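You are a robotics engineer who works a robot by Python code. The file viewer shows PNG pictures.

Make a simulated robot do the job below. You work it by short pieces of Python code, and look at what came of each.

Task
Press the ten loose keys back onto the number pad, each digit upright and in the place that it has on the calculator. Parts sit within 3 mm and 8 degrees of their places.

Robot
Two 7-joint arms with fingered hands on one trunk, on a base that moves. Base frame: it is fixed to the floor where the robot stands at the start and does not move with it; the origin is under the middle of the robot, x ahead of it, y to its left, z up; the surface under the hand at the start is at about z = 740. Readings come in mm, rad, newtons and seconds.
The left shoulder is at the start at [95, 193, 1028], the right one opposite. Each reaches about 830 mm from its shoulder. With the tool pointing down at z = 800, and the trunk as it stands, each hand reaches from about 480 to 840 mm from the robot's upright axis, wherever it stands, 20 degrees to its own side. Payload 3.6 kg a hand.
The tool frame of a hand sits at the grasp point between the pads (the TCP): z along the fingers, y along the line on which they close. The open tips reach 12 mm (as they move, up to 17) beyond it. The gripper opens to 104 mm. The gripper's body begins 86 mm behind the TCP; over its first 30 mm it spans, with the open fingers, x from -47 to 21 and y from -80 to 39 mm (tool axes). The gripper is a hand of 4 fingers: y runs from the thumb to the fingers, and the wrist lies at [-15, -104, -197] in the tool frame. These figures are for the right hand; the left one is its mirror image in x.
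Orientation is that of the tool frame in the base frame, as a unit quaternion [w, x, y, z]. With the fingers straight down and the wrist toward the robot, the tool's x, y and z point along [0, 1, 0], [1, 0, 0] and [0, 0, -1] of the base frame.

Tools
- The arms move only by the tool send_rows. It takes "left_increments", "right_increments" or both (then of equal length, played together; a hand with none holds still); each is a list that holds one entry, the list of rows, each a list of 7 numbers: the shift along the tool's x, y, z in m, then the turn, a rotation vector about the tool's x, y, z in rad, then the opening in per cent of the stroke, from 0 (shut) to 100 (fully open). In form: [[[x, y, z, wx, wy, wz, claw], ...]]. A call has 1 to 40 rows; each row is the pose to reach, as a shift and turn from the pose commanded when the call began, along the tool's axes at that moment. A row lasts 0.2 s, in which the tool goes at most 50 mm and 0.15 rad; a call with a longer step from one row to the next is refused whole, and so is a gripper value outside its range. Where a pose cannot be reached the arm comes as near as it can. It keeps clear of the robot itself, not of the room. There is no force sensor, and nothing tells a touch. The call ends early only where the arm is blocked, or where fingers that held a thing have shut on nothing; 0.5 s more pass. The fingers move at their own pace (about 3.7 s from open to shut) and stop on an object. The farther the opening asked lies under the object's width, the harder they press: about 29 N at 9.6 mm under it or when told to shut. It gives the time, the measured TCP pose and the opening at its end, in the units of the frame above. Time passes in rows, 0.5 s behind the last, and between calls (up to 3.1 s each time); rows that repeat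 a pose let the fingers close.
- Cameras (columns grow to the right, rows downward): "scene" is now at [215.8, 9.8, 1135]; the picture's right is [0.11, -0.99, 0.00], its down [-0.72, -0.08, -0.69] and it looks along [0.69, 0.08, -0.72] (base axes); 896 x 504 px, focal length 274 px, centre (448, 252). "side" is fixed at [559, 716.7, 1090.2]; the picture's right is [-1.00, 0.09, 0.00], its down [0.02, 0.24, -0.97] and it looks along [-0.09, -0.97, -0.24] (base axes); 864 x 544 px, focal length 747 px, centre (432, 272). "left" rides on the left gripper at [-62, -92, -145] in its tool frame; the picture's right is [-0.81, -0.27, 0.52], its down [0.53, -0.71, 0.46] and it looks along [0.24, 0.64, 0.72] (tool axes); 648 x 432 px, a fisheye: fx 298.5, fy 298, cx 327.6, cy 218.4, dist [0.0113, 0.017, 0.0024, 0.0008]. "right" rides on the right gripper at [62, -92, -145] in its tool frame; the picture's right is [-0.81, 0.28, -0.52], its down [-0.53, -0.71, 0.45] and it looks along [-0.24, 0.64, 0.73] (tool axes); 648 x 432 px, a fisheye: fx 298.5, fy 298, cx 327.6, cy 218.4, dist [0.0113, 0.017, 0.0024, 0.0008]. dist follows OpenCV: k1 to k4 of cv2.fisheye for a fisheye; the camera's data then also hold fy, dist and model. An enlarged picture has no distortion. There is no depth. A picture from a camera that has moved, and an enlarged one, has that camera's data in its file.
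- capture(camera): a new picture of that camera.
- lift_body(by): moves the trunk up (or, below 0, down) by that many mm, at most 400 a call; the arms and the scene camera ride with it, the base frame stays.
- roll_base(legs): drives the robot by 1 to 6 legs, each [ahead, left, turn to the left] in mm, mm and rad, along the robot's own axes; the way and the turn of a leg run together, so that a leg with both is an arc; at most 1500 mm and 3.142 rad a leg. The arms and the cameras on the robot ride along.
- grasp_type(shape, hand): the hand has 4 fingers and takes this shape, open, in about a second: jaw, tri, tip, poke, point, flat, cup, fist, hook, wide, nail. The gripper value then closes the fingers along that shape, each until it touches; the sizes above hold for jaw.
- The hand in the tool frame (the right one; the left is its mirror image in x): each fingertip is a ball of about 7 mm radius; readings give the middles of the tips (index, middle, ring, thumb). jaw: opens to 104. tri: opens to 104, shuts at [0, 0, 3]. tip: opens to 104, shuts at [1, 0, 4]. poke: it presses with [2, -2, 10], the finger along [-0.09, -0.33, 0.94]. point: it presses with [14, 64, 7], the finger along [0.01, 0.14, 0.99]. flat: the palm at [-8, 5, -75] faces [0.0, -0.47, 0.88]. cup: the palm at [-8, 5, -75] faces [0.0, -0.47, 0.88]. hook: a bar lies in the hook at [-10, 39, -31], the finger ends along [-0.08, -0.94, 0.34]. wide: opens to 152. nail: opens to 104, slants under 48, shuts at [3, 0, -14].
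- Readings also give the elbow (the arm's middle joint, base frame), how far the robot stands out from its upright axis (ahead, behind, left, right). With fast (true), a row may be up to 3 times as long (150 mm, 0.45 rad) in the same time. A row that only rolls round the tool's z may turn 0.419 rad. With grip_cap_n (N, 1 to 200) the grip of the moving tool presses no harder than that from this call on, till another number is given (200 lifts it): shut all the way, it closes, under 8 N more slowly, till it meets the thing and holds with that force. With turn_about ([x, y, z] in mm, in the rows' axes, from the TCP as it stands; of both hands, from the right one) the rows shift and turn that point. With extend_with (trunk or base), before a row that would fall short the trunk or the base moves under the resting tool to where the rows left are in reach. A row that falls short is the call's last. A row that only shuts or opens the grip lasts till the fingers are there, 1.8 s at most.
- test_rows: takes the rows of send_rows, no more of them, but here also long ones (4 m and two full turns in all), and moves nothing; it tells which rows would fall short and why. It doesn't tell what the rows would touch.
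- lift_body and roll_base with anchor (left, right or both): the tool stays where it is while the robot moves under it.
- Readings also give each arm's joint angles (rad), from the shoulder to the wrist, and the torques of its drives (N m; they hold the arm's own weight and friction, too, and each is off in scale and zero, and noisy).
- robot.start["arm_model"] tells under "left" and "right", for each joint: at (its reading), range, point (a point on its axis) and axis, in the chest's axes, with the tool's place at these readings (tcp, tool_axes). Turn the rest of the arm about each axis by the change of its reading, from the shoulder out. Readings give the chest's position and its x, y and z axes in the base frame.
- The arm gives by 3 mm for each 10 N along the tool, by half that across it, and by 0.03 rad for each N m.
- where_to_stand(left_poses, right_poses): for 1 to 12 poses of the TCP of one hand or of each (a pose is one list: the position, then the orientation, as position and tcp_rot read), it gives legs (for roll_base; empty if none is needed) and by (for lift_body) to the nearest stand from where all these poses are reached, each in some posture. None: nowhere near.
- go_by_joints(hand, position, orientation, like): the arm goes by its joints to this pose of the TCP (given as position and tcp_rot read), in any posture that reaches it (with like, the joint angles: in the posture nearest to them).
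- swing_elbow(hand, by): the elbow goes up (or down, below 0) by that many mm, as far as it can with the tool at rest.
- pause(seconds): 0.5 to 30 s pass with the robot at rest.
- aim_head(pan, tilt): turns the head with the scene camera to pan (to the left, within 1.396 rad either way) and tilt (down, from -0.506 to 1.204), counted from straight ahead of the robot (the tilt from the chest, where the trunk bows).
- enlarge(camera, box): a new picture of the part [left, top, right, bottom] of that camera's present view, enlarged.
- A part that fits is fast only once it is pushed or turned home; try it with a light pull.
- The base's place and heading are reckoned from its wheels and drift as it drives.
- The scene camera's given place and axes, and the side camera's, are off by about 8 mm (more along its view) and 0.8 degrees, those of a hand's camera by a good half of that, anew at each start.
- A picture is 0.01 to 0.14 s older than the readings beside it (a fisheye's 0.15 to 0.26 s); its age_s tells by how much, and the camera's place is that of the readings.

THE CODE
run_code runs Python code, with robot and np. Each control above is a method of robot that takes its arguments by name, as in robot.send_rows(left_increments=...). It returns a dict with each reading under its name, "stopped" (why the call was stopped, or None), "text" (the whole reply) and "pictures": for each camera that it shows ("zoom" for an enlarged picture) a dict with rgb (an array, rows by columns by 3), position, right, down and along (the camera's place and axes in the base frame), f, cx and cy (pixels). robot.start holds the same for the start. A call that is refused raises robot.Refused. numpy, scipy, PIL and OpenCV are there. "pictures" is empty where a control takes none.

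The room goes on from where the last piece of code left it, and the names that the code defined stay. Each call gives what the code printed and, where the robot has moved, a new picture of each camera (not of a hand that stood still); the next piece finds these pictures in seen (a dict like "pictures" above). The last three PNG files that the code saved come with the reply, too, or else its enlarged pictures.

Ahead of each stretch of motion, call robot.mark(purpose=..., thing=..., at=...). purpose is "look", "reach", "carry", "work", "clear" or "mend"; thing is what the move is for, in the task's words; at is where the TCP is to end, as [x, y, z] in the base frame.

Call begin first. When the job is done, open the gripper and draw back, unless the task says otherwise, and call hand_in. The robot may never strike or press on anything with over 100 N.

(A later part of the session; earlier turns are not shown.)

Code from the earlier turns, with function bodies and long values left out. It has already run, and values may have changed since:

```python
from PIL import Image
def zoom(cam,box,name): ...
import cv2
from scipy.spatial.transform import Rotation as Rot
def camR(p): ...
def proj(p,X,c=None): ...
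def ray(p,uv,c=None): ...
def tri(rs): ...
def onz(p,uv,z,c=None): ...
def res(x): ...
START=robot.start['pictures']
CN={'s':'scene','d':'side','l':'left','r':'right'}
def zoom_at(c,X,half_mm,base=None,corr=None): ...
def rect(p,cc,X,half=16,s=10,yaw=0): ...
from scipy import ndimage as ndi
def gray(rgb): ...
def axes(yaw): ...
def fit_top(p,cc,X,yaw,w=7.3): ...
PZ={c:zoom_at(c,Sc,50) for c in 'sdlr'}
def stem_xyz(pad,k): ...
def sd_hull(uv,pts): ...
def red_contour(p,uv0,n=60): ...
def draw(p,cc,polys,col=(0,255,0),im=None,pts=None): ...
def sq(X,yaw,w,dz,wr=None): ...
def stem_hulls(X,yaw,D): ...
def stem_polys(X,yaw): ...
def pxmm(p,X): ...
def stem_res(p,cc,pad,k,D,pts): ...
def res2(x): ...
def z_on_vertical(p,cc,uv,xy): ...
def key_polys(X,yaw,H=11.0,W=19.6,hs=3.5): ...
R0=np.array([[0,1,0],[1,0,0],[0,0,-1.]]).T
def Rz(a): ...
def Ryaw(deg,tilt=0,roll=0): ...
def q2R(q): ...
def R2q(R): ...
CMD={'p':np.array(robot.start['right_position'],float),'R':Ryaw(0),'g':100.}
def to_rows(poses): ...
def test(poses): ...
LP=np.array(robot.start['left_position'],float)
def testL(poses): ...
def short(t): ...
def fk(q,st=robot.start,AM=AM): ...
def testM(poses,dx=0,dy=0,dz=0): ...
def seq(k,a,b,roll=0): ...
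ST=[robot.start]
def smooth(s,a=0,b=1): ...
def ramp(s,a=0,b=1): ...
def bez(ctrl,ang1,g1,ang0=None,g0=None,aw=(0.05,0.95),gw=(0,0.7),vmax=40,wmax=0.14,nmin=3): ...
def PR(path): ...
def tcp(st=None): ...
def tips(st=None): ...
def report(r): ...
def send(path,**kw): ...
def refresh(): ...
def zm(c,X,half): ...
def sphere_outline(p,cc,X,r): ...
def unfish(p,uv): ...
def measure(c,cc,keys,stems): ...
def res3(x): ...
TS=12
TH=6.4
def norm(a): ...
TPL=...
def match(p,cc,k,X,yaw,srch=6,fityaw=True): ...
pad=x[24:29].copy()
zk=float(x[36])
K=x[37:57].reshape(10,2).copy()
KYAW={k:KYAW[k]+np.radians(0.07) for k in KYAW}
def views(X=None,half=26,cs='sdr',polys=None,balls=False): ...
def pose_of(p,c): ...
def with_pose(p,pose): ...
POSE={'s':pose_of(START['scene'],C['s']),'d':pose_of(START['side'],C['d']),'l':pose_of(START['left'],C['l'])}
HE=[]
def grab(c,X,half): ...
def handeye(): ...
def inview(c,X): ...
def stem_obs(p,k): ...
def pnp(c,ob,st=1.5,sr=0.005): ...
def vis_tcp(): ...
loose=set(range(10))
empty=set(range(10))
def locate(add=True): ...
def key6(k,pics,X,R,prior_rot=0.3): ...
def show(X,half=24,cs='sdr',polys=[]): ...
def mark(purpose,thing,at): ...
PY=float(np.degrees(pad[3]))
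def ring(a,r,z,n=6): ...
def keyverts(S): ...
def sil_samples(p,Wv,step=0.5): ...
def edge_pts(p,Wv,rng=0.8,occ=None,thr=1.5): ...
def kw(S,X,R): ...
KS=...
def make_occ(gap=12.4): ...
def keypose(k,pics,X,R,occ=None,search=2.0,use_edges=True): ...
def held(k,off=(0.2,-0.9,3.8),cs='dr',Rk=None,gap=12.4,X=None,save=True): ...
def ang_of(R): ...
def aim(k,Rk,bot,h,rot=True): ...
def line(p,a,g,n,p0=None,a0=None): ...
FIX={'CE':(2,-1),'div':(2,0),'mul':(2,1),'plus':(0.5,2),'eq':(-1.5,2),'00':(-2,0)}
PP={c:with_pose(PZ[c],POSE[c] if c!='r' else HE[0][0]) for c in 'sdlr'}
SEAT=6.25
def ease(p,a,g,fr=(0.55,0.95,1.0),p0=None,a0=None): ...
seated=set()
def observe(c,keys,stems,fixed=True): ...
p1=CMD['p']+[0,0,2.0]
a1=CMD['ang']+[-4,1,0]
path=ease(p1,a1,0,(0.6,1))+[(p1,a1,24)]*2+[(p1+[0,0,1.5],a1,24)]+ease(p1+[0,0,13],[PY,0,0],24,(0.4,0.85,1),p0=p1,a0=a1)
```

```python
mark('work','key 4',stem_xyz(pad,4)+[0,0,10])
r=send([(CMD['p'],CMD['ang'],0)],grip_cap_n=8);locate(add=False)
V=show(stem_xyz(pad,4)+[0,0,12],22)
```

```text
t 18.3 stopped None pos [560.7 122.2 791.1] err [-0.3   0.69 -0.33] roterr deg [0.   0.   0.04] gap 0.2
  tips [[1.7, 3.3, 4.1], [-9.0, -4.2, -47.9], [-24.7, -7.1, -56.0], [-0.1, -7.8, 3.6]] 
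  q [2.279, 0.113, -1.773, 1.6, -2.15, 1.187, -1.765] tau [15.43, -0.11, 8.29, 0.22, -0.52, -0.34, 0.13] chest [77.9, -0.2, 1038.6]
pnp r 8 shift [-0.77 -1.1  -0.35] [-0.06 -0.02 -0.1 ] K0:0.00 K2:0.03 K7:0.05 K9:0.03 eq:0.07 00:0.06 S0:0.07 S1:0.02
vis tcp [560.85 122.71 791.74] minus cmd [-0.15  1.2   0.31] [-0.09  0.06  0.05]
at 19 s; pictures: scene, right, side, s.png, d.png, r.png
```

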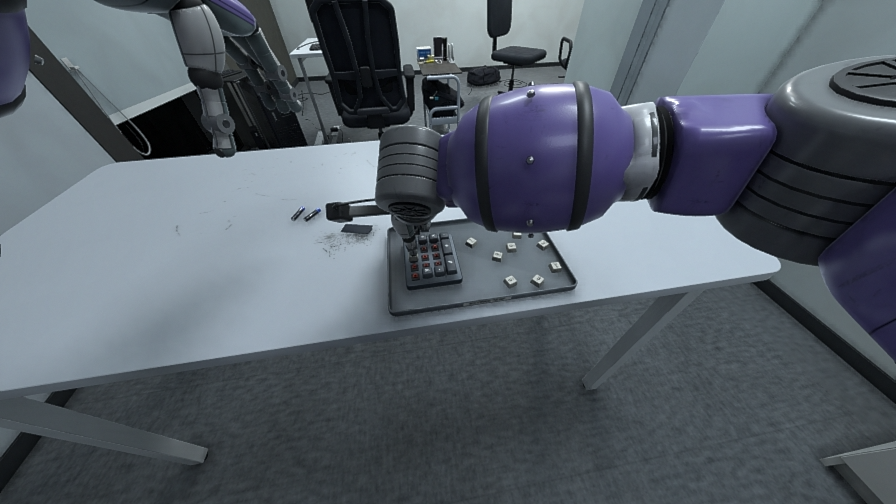

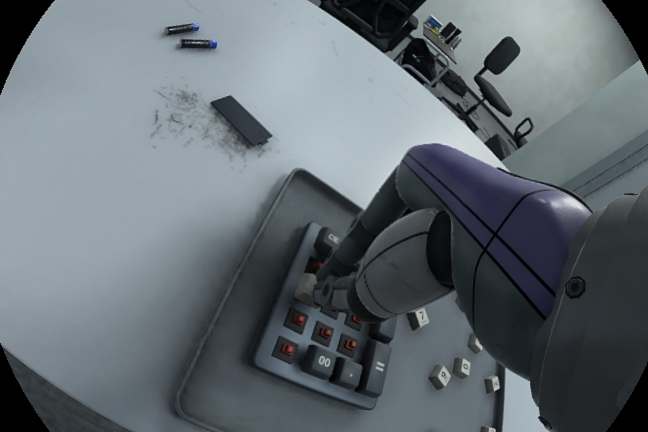

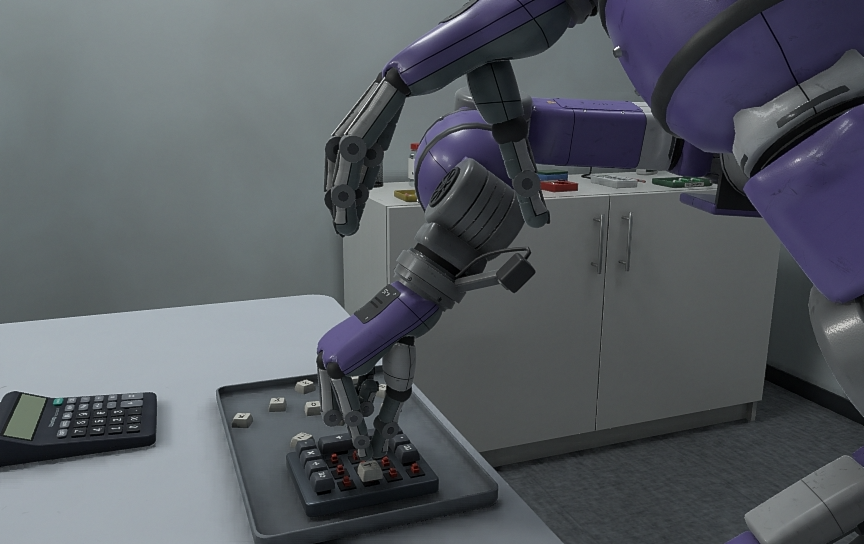

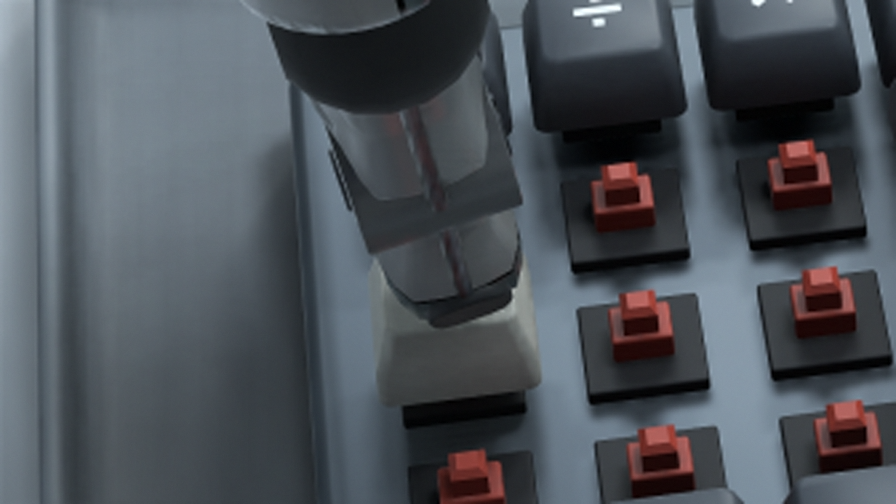

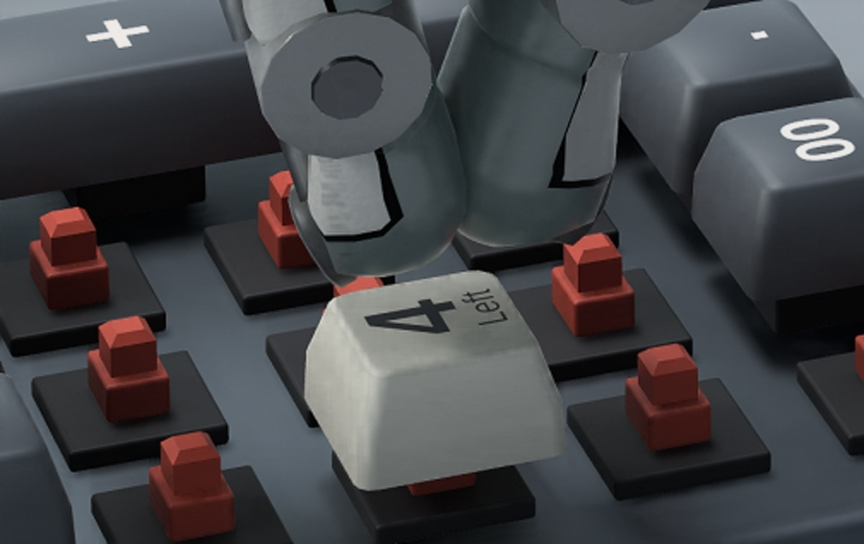

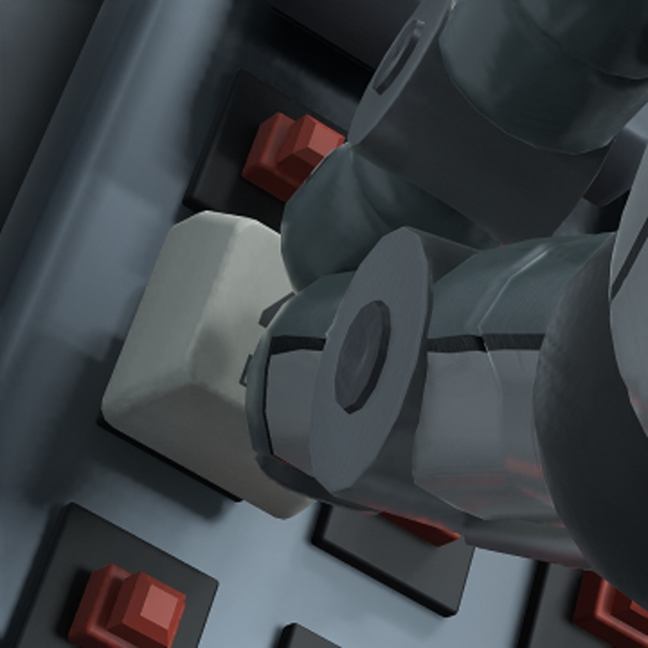

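```python
p1=CMD['p']+CMD['R']@[-0.7,1.2,0]
P=lambda z:np.r_[p1[:2],z]
r=send([(P(z),CMD['ang'],0) for z in (787,783.5,780.5,778,777.1,777)]);locate(add=False)
def side_h(k,h0=-4,save=True):
    S=stem_xyz(pad,k);p=grab('d',S+[0,0,2],22);Rp=Rz(pad[3]);g=cv2.GaussianBlur(gray(p['rgb']),(0,0),1.0)
    hs=np.arange(-9,1,0.02);o=[]
    for h in hs:
        uv=proj(p,S+np.c_[np.linspace(-6,6,25),np.full(25,KS[2]),np.full(25,h)]@Rp.T);o.append(ndi.map_coordinates(g,[uv[:,1],uv[:,0]],order=1).mean())
    d=np.gradient(ndi.gaussian_filter1d(o,3));h=hs[d.argmax()]
    if save: Image.fromarray(draw(p,None,[kw(KS,S+[0,0,h+KS[5]],Rp)[72:]])).save('d.png')
    return round(float(h),2)
print('bottom edge height',side_h(4))
```

```text
t 20.4 stopped None pos [562.1 123.1 781.9] err [-0.25  1.92  4.9 ] roterr deg [ 0.05 -0.32 -0.06] gap 0.2
  tips [[2.6, 4.3, 4.4], [-9.2, -3.3, -56.5], [-25.3, -5.6, -64.0], [-1.0, -7.0, 4.0]] 
  q [2.258, 0.11, -1.785, 1.59, -2.176, 1.173, -1.754] tau [10.3, -1.46, 4.93, 0.71, 0.41, -0.17, 0.12] chest [77.4, -0.4, 1038.7]
pnp r 8 shift [ 1.32 -2.89 -3.55] [ 0.09  0.02 -0.01] K0:0.04 K7:0.02 K9:0.06 eq:0.12 00:0.01 S0:0.09 S1:0.01 S2:0.15
vis tcp [562.35 122.65 781.7 ] minus cmd [-0.    1.47  4.7 ] [ 0.03 -0.08  0.04]
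bottom edge height -5.66
at 20 s; pictures: scene, right, side, d.png
```

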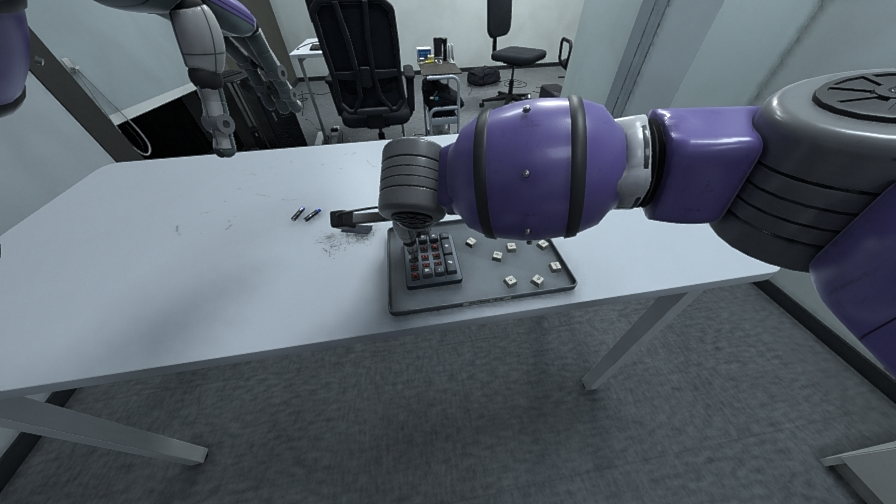

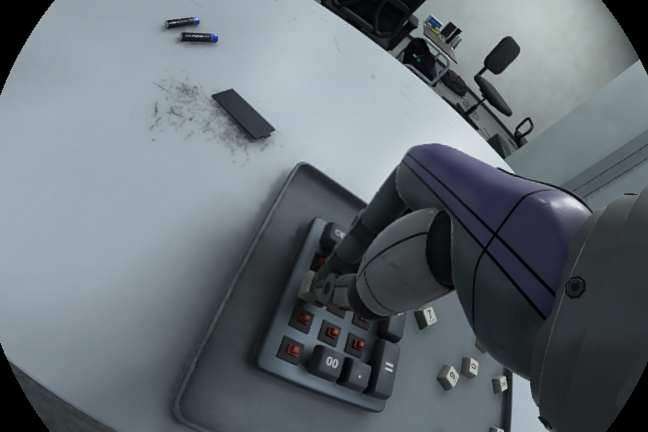

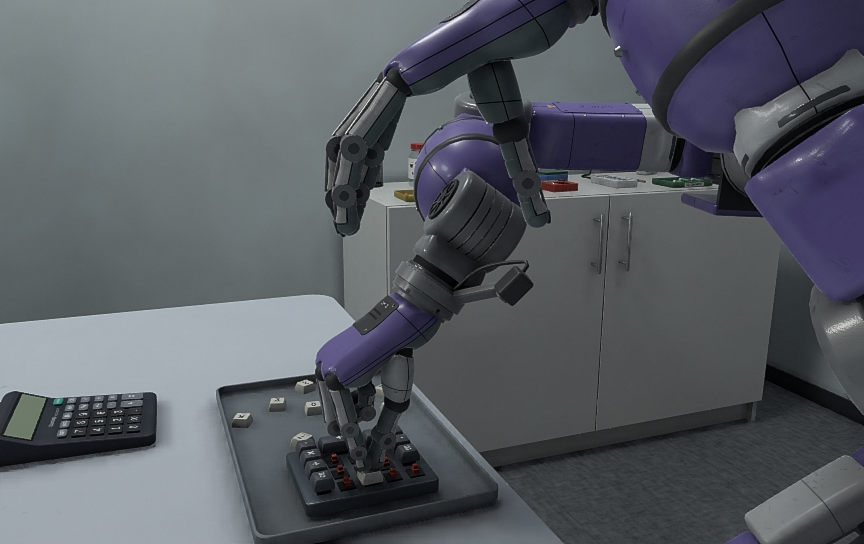

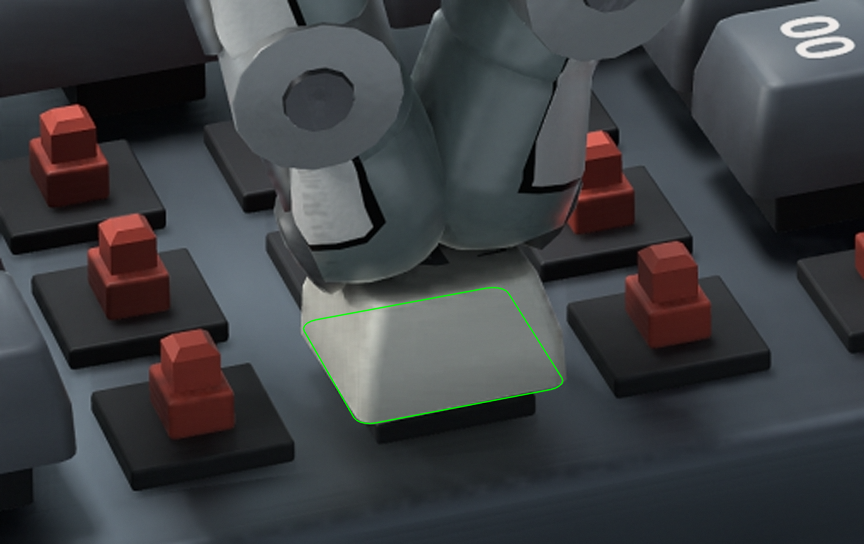

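```python
p1=p1-CMD['R']@[-0.7,1.0,0]
r=send([(np.r_[CMD['p'][:2],781],CMD['ang'],0),(np.r_[CMD['p'][:2],786],CMD['ang'],0),(P(788),CMD['ang'],0),(P(788),CMD['ang'],22)]);locate(add=False)
X,Rk,bot=held(4,X=stem_xyz(pad,4)+[0,0,SEAT],gap=18);print(side_h(4,save=False))
```

```text
t 22.1 stopped None pos [560.3 120.8 787.7] err [-0.89 -0.77 -0.3 ] roterr deg [ 0.    0.   -0.06] gap 20.4
  tips [[0.0, 17.7, 2.9], [-8.5, -3.7, -47.6], [-24.9, -6.8, -55.1], [0.7, -19.2, 2.9]] 
  q [2.271, 0.113, -1.777, 1.599, -2.159, 1.183, -1.761] tau [15.29, -0.52, 8.33, 0.23, -0.52, -0.36, 0.12] chest [77.9, -0.2, 1038.6]
pnp r 9 shift [-0.82 -0.56  0.  ] [-0.07 -0.01 -0.1 ] K0:0.02 K2:0.02 K9:0.03 eq:0.10 00:0.06 S0:0.09 S1:0.04 S7:0.02 S8:0.04
vis tcp [560.96 122.36 787.78] minus cmd [-0.23  0.79 -0.22] [-0.1   0.06  0.03]
key 4 in tool [ 0.35 -0.58 13.79] rot vs pad (about up,left,z) [0.28 0.14 1.68] bottom-stem (up,left,z) [ 0.06  0.07 -3.67] top z 774.00 [0.97 0.96] [(133.0, 0.04), (95.0, 0.01)]
-3.68
at 22 s; pictures: scene, right, side, d.png, r.png
```

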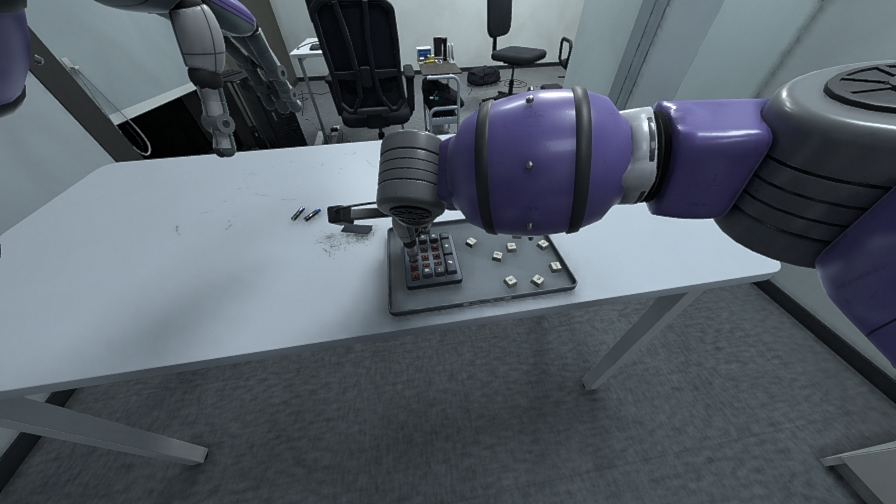

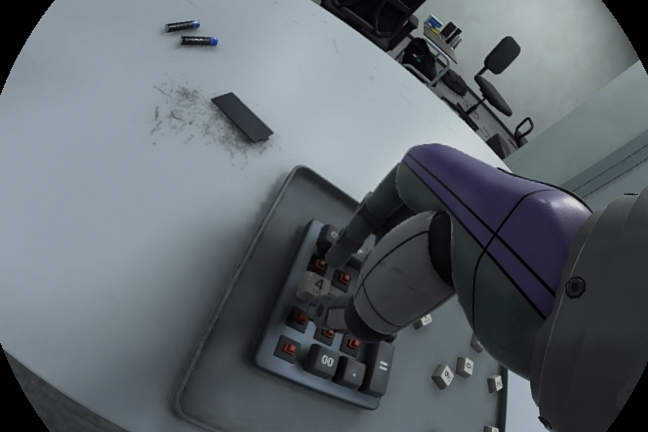

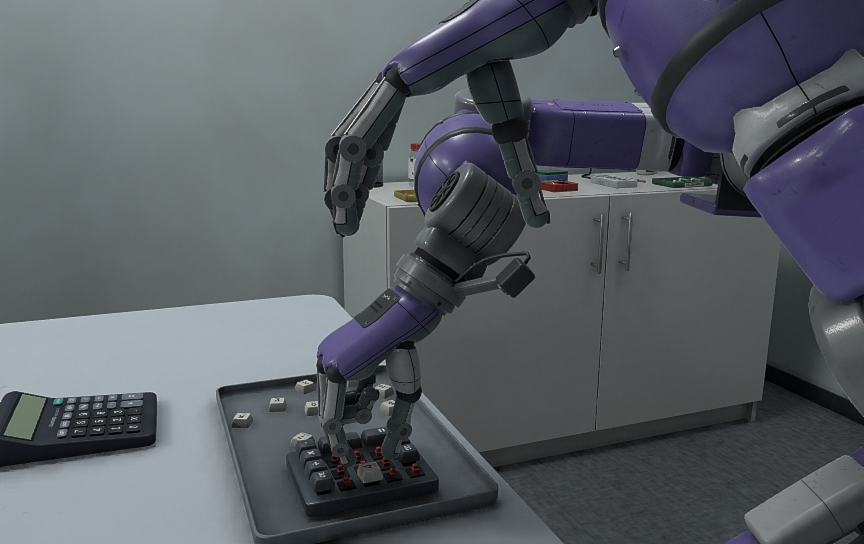

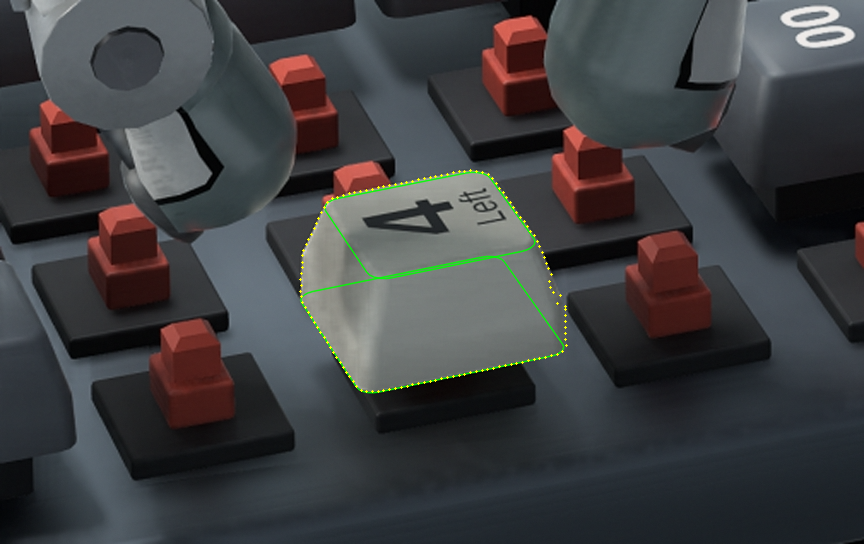

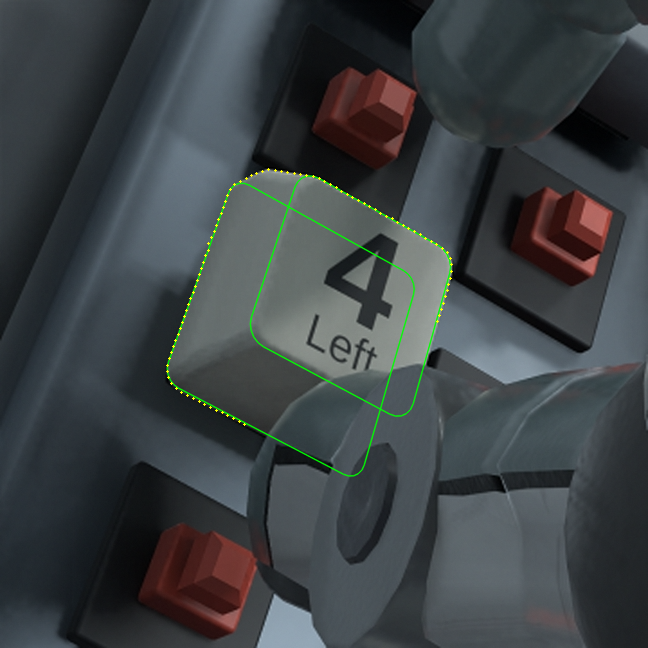

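```python
seated.add(4)
mark('work','key 4',P(781))
r=send(ease(P(778),CMD['ang'],22)+[(P(778),CMD['ang'],0)]+ease(P(780.5),CMD['ang'],0,p0=P(778)),grip_cap_n=1);locate(add=False)
X,Rk,bot=held(4,X=stem_xyz(pad,4)+[0,0,SEAT+1],gap=13);print(side_h(4,save=False))
def padcheck(c='d',st=None):
    ob=observe(c,[],sorted(empty) if st is None else st);print(c,[(o[0],((o[3]-proj(o[1],o[2]))/pxmm(o[1],o[2])).round(2).tolist()) for o in ob]);return ob
padcheck();
```

```text
t 24.1 stopped None pos [560.2 123.1 780.2] err [-0.99  1.53 -0.3 ] roterr deg [ 0.    0.   -0.06] gap 12.1
  tips [[0.7, 13.2, 3.7], [-8.1, -3.1, -49.1], [-24.4, -6.4, -57.2], [0.0, -12.8, 3.3]] 
  q [2.258, 0.112, -1.785, 1.597, -2.176, 1.176, -1.752] tau [15.68, 0.01, 8.63, -0.35, -0.4, -0.23, 0.11] chest [78.0, -0.2, 1038.6]
pnp r 9 shift [-1.38  0.15  0.06] [-0.06 -0.01 -0.09] K0:0.02 K2:0.04 K9:0.04 eq:0.12 00:0.07 S0:0.08 S1:0.10 S2:0.06 S8:0.04
vis tcp [560.37 122.29 779.63] minus cmd [-0.82  0.72 -0.87] [-0.08  0.05  0.04]
key 4 in tool [ 0.24 -0.02  5.64] rot vs pad (about up,left,z) [ 0.44 -0.    1.43] bottom-stem (up,left,z) [ 0.07  0.09 -3.67] top z 773.99 [0.97 0.97] [(92.0, 0.03), (62.0, 0.04)]
-3.68
d [('00', [-0.03, 0.14]), ('S0', [0.09, 0.02]), ('S1', [0.11, 0.03]), ('S7', [-0.02, 0.05]), ('S8', [0.04, 0.01]), ('S9', [0.05, 0.0])]
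at 24 s; pictures: scene, right, side, d.png, r.png
```

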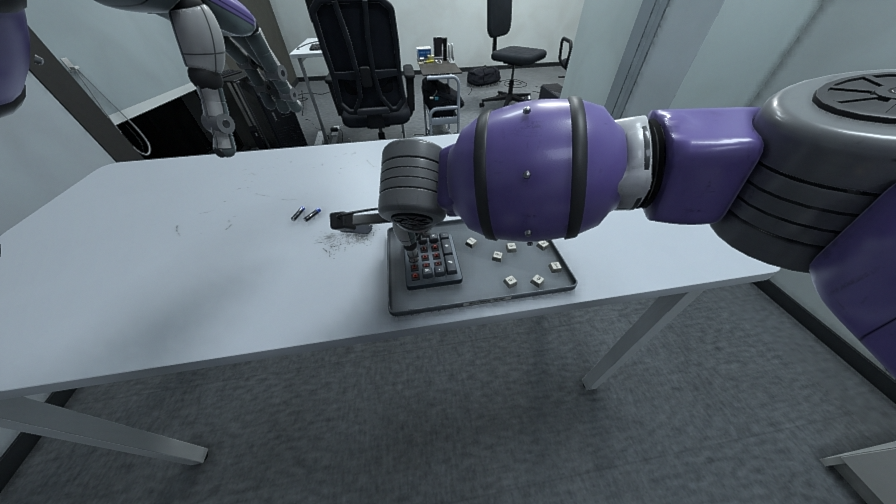

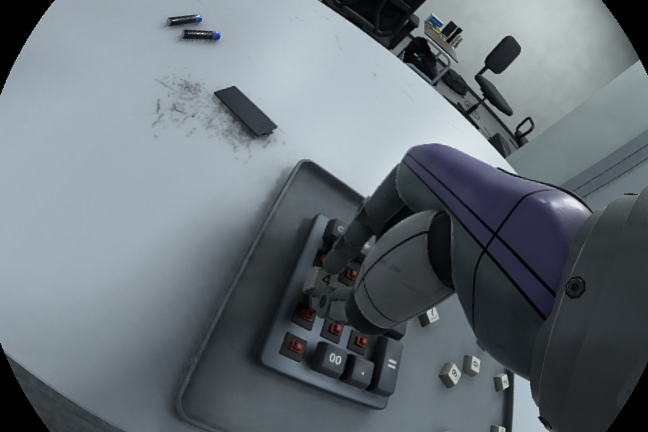

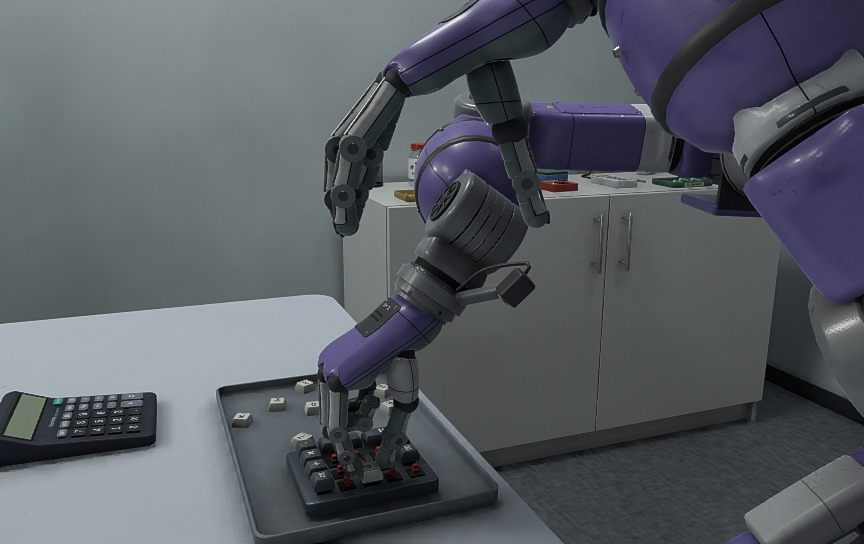

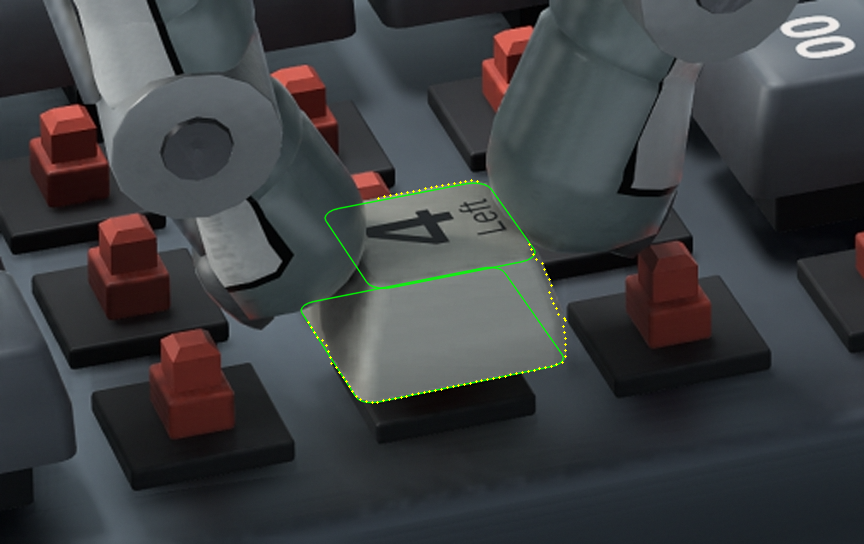

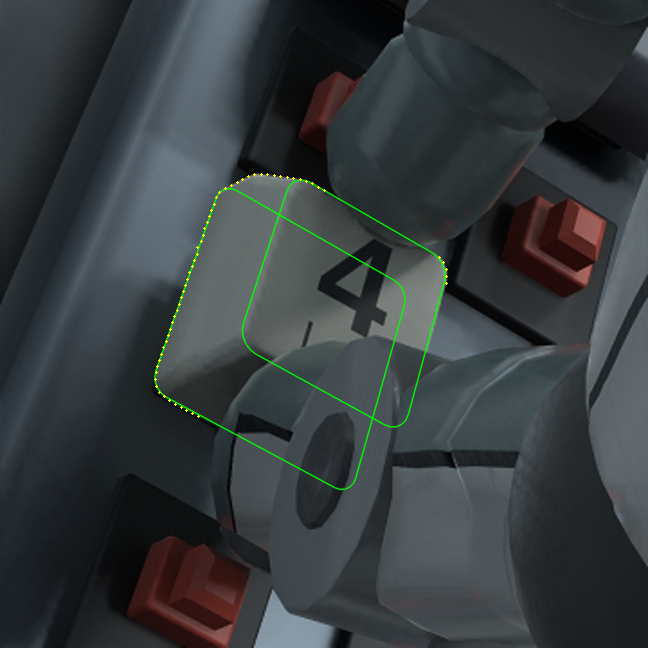

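```python
pd=grab('d',stem_xyz(pad,4)+[0,0,SEAT+1-5],22);up,rt=axes(pad[3])
for nm,uv in (('index nail',(260,328)),('index pad',(300,312)),('thumb nail',(637,256)),('thumb pad',(575,252))):
    t,d=ray(pd,uv);Y=t+d*((stem_xyz(pad,4)-t)@rt)/(d@rt);p0,R=vis_tcp();print(nm,R.T@(Y-p0))
from math import comb
def bez(ctrl,ang1,g1,ang0=None,g0=None,aw=(0.05,0.92),gw=(0,0.7),vmax=40,wmax=0.145,head=(0.2,0.5,0.8),tail=(0.75,0.42,0.15,0.012)):
    ctrl=np.array(ctrl,float);n=len(ctrl)-1
    ang0=CMD['ang'] if ang0 is None else np.array(ang0,float); g0=CMD['g'] if g0 is None else g0
    ang1=np.array(ang1,float);s=np.linspace(0,1,1200)
    P=sum(comb(n,i)*((1-s)**(n-i)*s**i)[:,None]*ctrl[i] for i in range(n+1))
    A=ang0+smooth(s,*aw)[:,None]*(ang1-ang0)
    cost=np.r_[0,np.cumsum(np.maximum(np.linalg.norm(np.diff(P,axis=0),axis=1)/vmax,np.radians(np.linalg.norm(np.diff(A,axis=0),axis=1))/wmax)+1e-9)]
    v=np.r_[head,np.ones(max(0,int(np.ceil(cost[-1]-sum(head)-sum(tail))))),tail]
    u=np.interp(np.cumsum(v)/v.sum()*cost[-1],cost,s)
    return [(np.array([np.interp(t,s,P[:,i]) for i in range(3)]),np.array([np.interp(t,s,A[:,i]) for i in range(3)]),float(g0+ramp(t,*gw)*(g1-g0))) for t in u]
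def arc(A,B,top,**kw):
    A=np.asarray(A,float);B=np.asarray(B,float)
    return [A,np.r_[A[:2],A[2]+0.7*(top-A[2])],np.r_[A[:2]*0.9+B[:2]*0.1,top],np.r_[A[:2]*0.1+B[:2]*0.9,top],np.r_[B[:2],B[2]+0.7*(top-B[2])],B]
GOFF=np.array([0.2,-0.7,5.2])   # wanted place of the key's top in the tool frame
def grasp_pose(k,yaw): return np.r_[K[k],zk]-Ryaw(yaw)@GOFF
def go(path,**kw):
    t=test(PR(path))
    if not t.startswith('every'): raise RuntimeError(t)
    return send(path,**kw)
def near(k,about): 
    y=np.degrees(KYAW[k]);return y+90*np.round((about-y)/90)
k=1;yw=near(k,-165);G=grasp_pose(k,yw)
mark('reach','key 1',G)
p1=CMD['p']+[0,0,2.5]
path=[(p1,CMD['ang'],0)]+bez(arc(p1,G+[0,0,3],830),[yw,0,0],24,g0=24,aw=(0.12,0.92))
print(len(path));r=go(path,grip_cap_n=4);locate()
def pre(k):
    p,R=vis_tcp();print('key in tool',R.T@(np.r_[K[k],zk]-p));return show(np.r_[K[k],zk],24,'dr')
V=pre(k)
```

```text
index nail [ 0.22 14.87 12.13]
index pad [ 0.22 11.37 11.33]
thumb nail [  0.24 -18.44  11.98]
thumb pad [  0.24 -12.9   10.51]
29
Traceback (most recent call last):
  File "code35", line 31, in <module>
    print(len(path));r=go(path,grip_cap_n=4);locate()
                       ~~^^^^^^^^^^^^^^^^^^^
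  File "code35", line 23, in go
    if not t.startswith('every'): raise RuntimeError(t)
                                  ^^^^^^^^^^^^^^^^^^^^^
RuntimeError: right hand would fall short: row 26, 27, 28, 29 (row 26: joint 7 at its end (1 is at the shoulder); short by 7.0 mm and 2.566 rad; another posture of the arm reaches the last pose; with extend_with the robot looks for a place from which the rows are in reach)
right fingertips at the last pose, as now bent (base frame): [[565.0, -138.0, 758.0], [579.0, -125.0, 811.0], [577.0, -108.0, 819.0], [590.0, -130.0, 759.0]]
at 24 s; pictures: scene, side, 536_zoom.png
```

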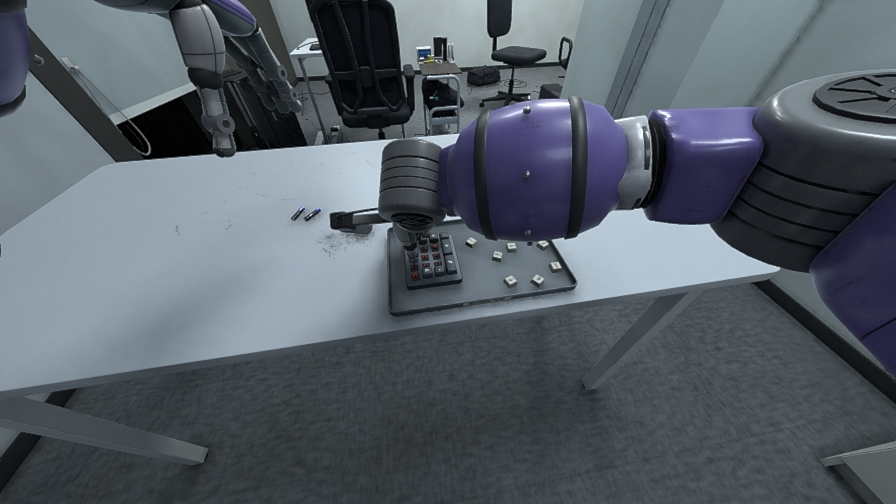

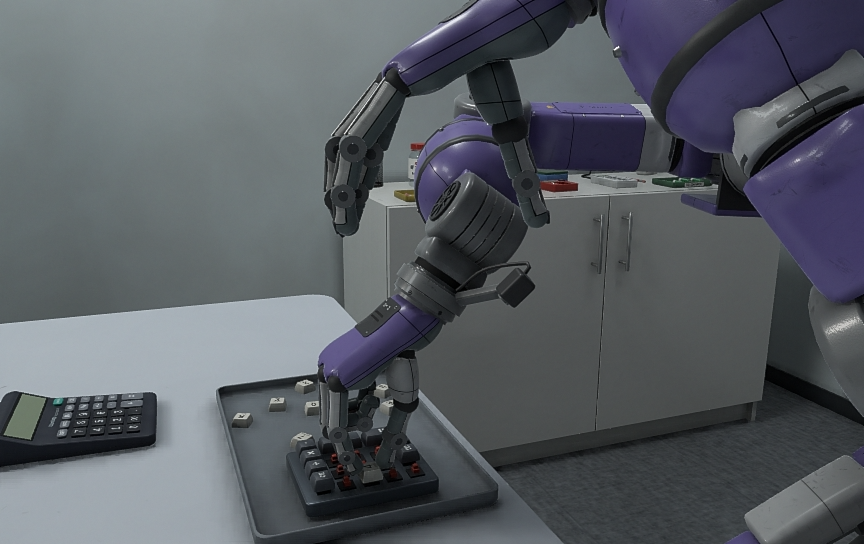

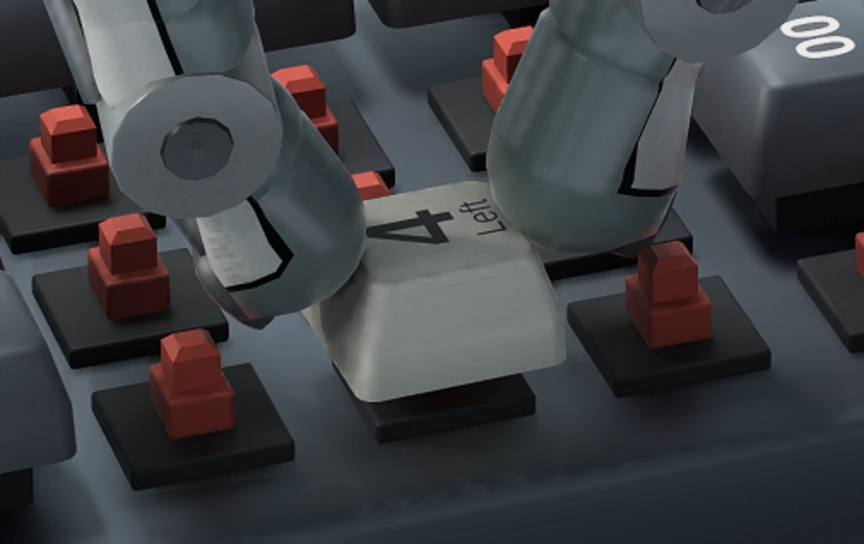

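```python
def rows_from(p0,Rs,poses):
    rows=[];last=np.zeros(3)
    for p,R,g in poses:
        w=Rot.from_matrix(Rs.T@R).as_rotvec();n=np.linalg.norm(w)
        if n>1e-6:
            w2=w*(1-2*np.pi/n)
            if np.linalg.norm(w2-last)<np.linalg.norm(w-last): w=w2
        last=w;rows.append(list(map(float,np.r_[Rs.T@(np.asarray(p)-p0)/1000,w,g])))
    return rows
def to_rows(poses): return rows_from(CMD['p'],CMD['R'],poses)
def testL(poses): return robot.test_rows(left_increments=[rows_from(LP,R0,poses)])['text']
print(short(test(PR(path))))
for a in (185,194.3,200): print(a,testM(seq(1,a,PY)))
for a in (145.4,): print(a,testM(seq(7,a,PY+90)))
```

```text
every row is in reach
185 left hand would fall short: row 1, 2, 3, 8, 9, 10 (row 1: the arm would meet the other arm; short by 227.0 mm and 0.175 rad; the last pose is in reach with the trunk moved by 50.0 mm
194.3 left hand would fall short: row 1, 2, 3, 8, 9, 10 (row 1: the arm would meet the other arm; short by 227.0 mm and 0.175 rad; the last pose is in reach with the trunk moved by 50.0 mm
200 left hand would fall short: row 1, 2, 3, 8, 9, 10 (row 1: the arm would meet the other arm; short by 227.0 mm and 0.175 rad; the last pose is in reach with the trunk moved by 50.0 mm
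145.4 left hand would fall short: row 1, 2, 3, 4, 5, 6, 7, 8, 9, 10 (row 1: the arm would meet the other arm; short by 227.0 mm and 0.175 rad; the last pose is in reach with the trunk moved by -100.0 mm
at 24 s; pictures: scene, side
```

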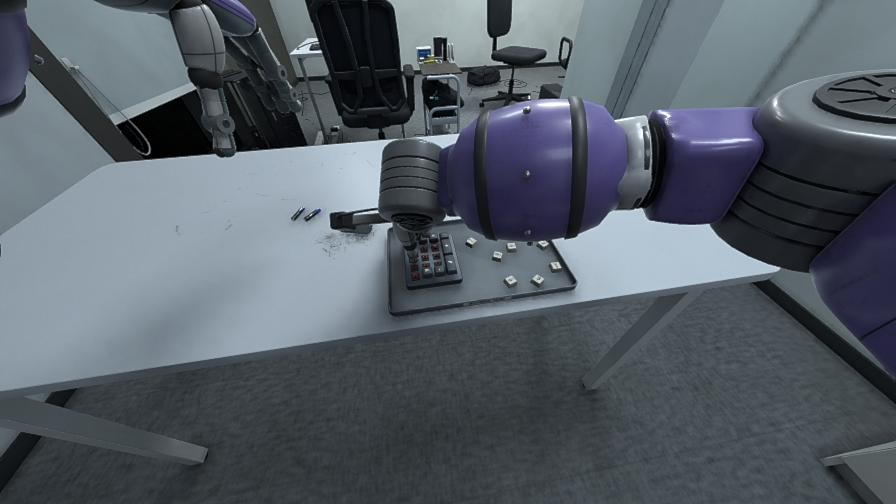

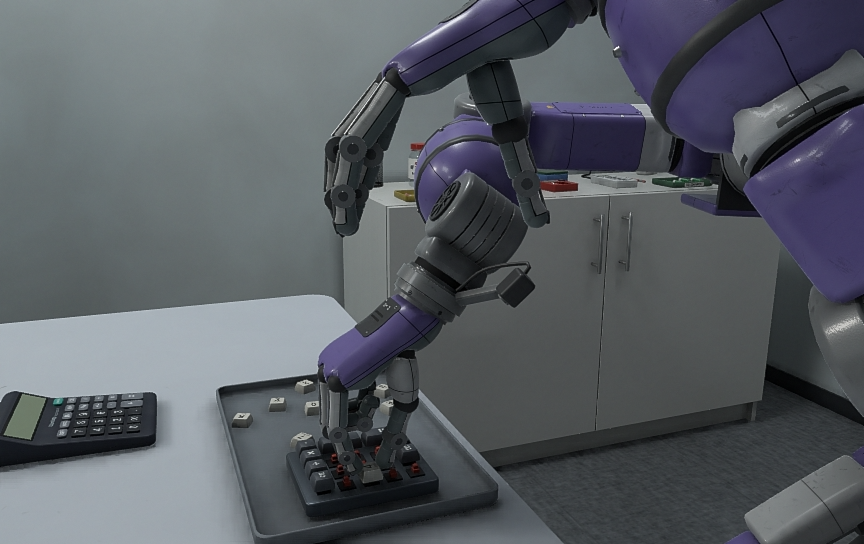

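```python
def pre(k):
    p,R=vis_tcp();print('key in tool',R.T@(np.r_[K[k],zk]-p));return show(np.r_[K[k],zk],24,'dr')
r=send(path,grip_cap_n=4);locate();V=pre(k)
```

```text
t 30.2 stopped None pos [ 578.3 -133.3  763.5] err [-0.15  1.35  0.91] roterr deg [ 0.09 -0.07 -0.2 ] gap 24.8
  tips [[-0.4, 19.3, 3.8], [-7.8, -4.1, -47.6], [-24.8, -7.4, -55.8], [-0.2, -19.5, 4.1]] 
  q [2.197, 0.079, -1.981, 0.559, -1.093, 1.981, 0.209] tau [18.45, -0.74, 4.18, -1.48, 0.01, 0.46, 0.08] chest [79.3, 0.5, 1040.3]
pnp r 6 shift [-0.08 -1.21  0.57] [-0.17  0.1   0.13] K0:0.01 K2:0.03 K9:0.00 eq:0.15 S1:0.09 S2:0.05
vis tcp [ 577.67 -134.98  762.65] minus cmd [-0.78 -0.33  0.06] [ 0.05 -0.04 -0.22]
key in tool [ 0.07 -1.53  8.26]
at 30 s; pictures: scene, right, side, d.png, r.png
```

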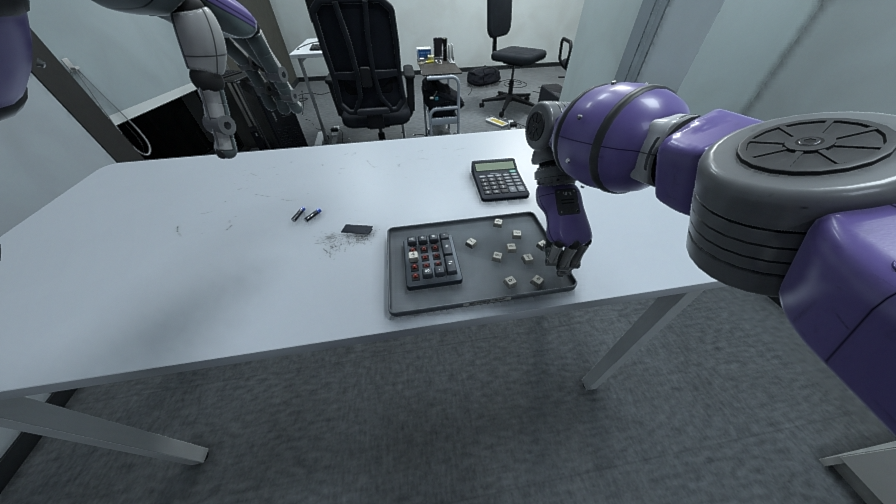

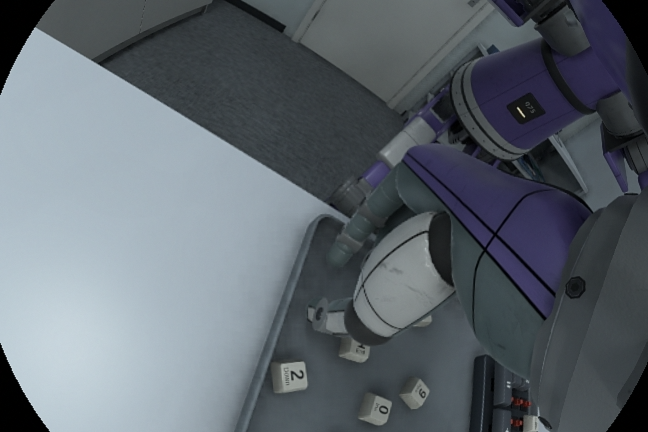

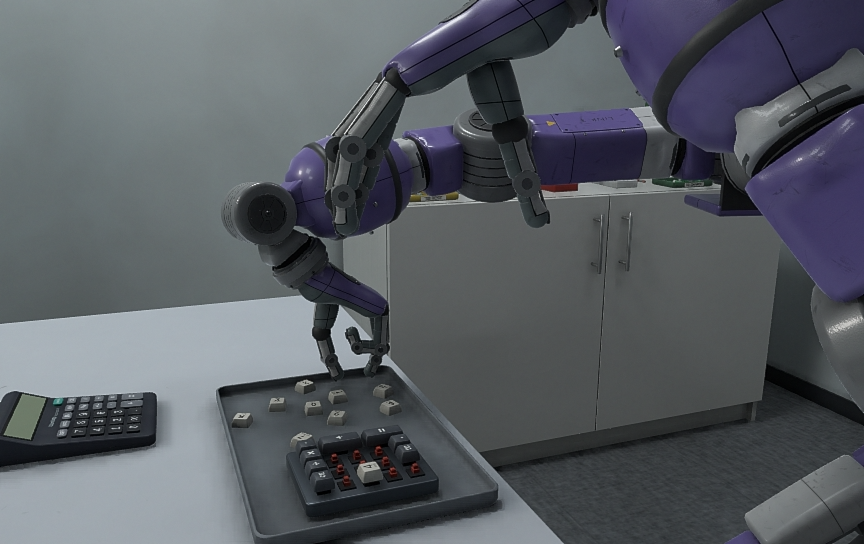

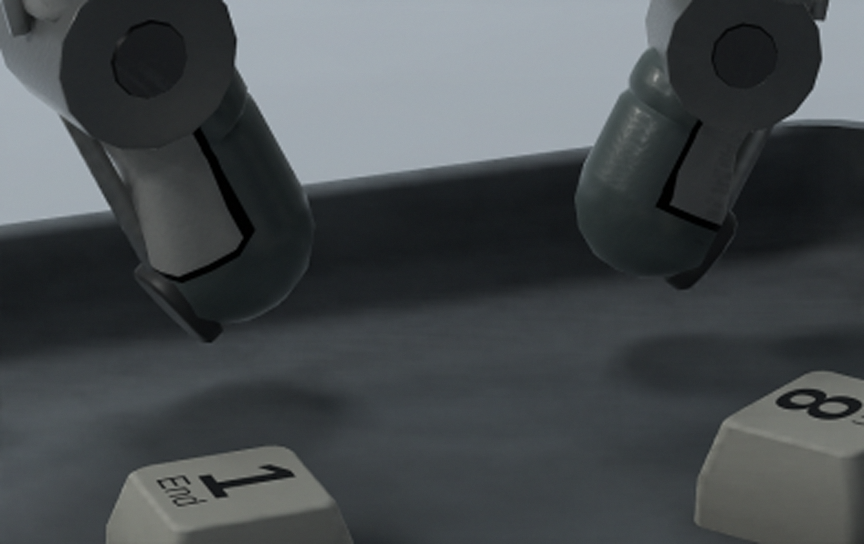

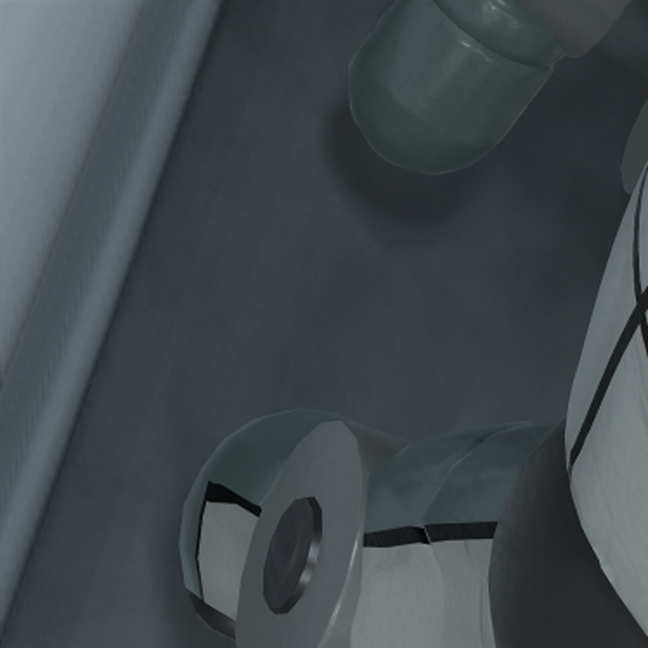

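```python
def survey(c='d',keys=None):
    for k in sorted(loose) if keys is None else keys:
        X=np.r_[K[k],zk];p=grab(c,X,22);Y,y,s=match(p,None,k,X,KYAW[k]);print(c,k,Y[:2]-K[k],np.degrees(y-KYAW[k]).round(2),round(s,3))
def find(k,uv,c='d'):
    X=onz(with_pose(START[CN[c]],POSE[c]),uv,zk);p=grab(c,X,22)
    b=max((cv2.matchTemplate(gray(rect(p,None,X,TH+6,TS,np.radians(a))),TPL[k],cv2.TM_CCOEFF_NORMED).max(),a) for a in range(0,360,5))
    return match(p,None,k,X,np.radians(b[1]))
Y,y,s=find(1,(337,393));print(Y,np.degrees(y),s,'was',K[1],np.degrees(KYAW[1]))
Y2,y2,s=find(1,(529,256),'s');print(Y2,np.degrees(y2),s)
K[1]=Y[:2];KYAW[1]=(y+y2)/2
survey('d');survey('s');padcheck();print(side_h(4,save=False))
for c in ('side','scene'):
    a=robot.capture(camera=c)['pictures'][c]['rgb'];b=START[c]['rgb']
    Image.fromarray(np.dstack([gray(a),gray(b),gray(b)]).astype(np.uint8)).save(c+'_diff.png')
print(ST[-1]['text'])
```

```text
[595.87 -87.16 754.39] 199.41240856138467 0.9573771112080078 was [ 579.18 -134.67] 194.25602574898943
[595.47 -86.99 754.39] 199.44881375754204 0.9852674874237689
d 0 [-0.03  0.02] -0.01 0.985
d 1 [-0.  0.] 0.04 0.957
d 2 [-0.   -0.01] -0.04 0.957
d 3 [0.01 0.01] 0.03 0.973
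d 5 [ 0.02 -0.08] 0.05 0.979
d 6 [-0.03  0.06] -0.07 0.984
d 7 [-0.02 -0.02] 0.05 0.971
d 8 [0.01 0.01] -0.11 0.975
d 9 [0.03 0.02] 0.28 0.973
s 0 [-0.51  0.14] 0.45 0.988
s 1 [-0.4   0.17] 0.01 0.985
s 2 [-0.55  0.3 ] -0.49 0.266
s 3 [-0.64  0.19] 0.2 0.982
s 5 [-0.7   0.12] 0.03 0.981
s 6 [-0.3  0.1] -0.14 0.994
s 7 [-0.52 -0.01] 0.1 0.984
s 8 [-0.3  0.2] 0.04 0.989
s 9 [-0.46  0.07] -0.07 0.99
d [('eq', [-0.0, 0.14]), ('00', [-0.04, 0.14]), ('S0', [0.08, 0.02]), ('S1', [0.11, 0.02]), ('S2', [0.06, -0.0]), ('S3', [0.06, 0.0]), ('S6', [0.07, -0.01]), ('S7', [0.03, 0.03]), ('S8', [0.06, 0.01]), ('S9', [0.06, -0.0])]
-3.68
t: 30.2
left_position: [511.0, 253.1, 1015.1]
left_tcp_rot: [0.001, 0.707, 0.707, 0.0]
left_finger_gap: 103.7
left_shape: jaw
left_fingertips: [[-6.1, 57.5, 3.2], [11.2, 59.5, 4.1], [28.0, 59.7, 0.0], [-0.3, -59.3, 1.8]]
left_joint angles: [1.923, 0.888, -0.501, 2.014, 1.162, -2.005, 0.733]
left_joint torques: [15.92, 2.31, 3.4, -0.22, -0.05, 0.67, 0.06]
left_elbow: [301.7, 425.3, 995.4]
right_position: [578.3, -133.3, 763.5]
right_tcp_rot: [-0.001, 0.788, -0.615, 0.0]
right_finger_gap: 24.8
right_shape: tip
right_fingertips: [[-0.4, 19.3, 3.8], [-7.8, -4.1, -47.6], [-24.8, -7.4, -55.8], [-0.2, -19.5, 4.1]]
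right_joint angles: [2.197, 0.079, -1.981, 0.559, -1.093, 1.981, 0.209]
right_joint torques: [18.45, -0.74, 4.18, -1.48, 0.01, 0.46, 0.08]
right_elbow: [408.8, -191.6, 1014.2]
right joints allow a turn about the tool's z of: [2.443, -3.491]
trunk travel left (down, up): [-255.0, 281.0]
robot x, y, heading: [-0.8, 3.5, 0.003]
stands out: [736.0, 291.0, 505.0, 265.0]
chest position: [79.3, 0.5, 1040.3]
chest axes: [[0.8043, 0.0, -0.5942], [0.0, 1.0, 0.0], [0.5942, 0.0, 0.8043]]
head pan, tilt: [0.112, 0.806]
at 30 s; pictures: side_diff.png, scene_diff.png
```

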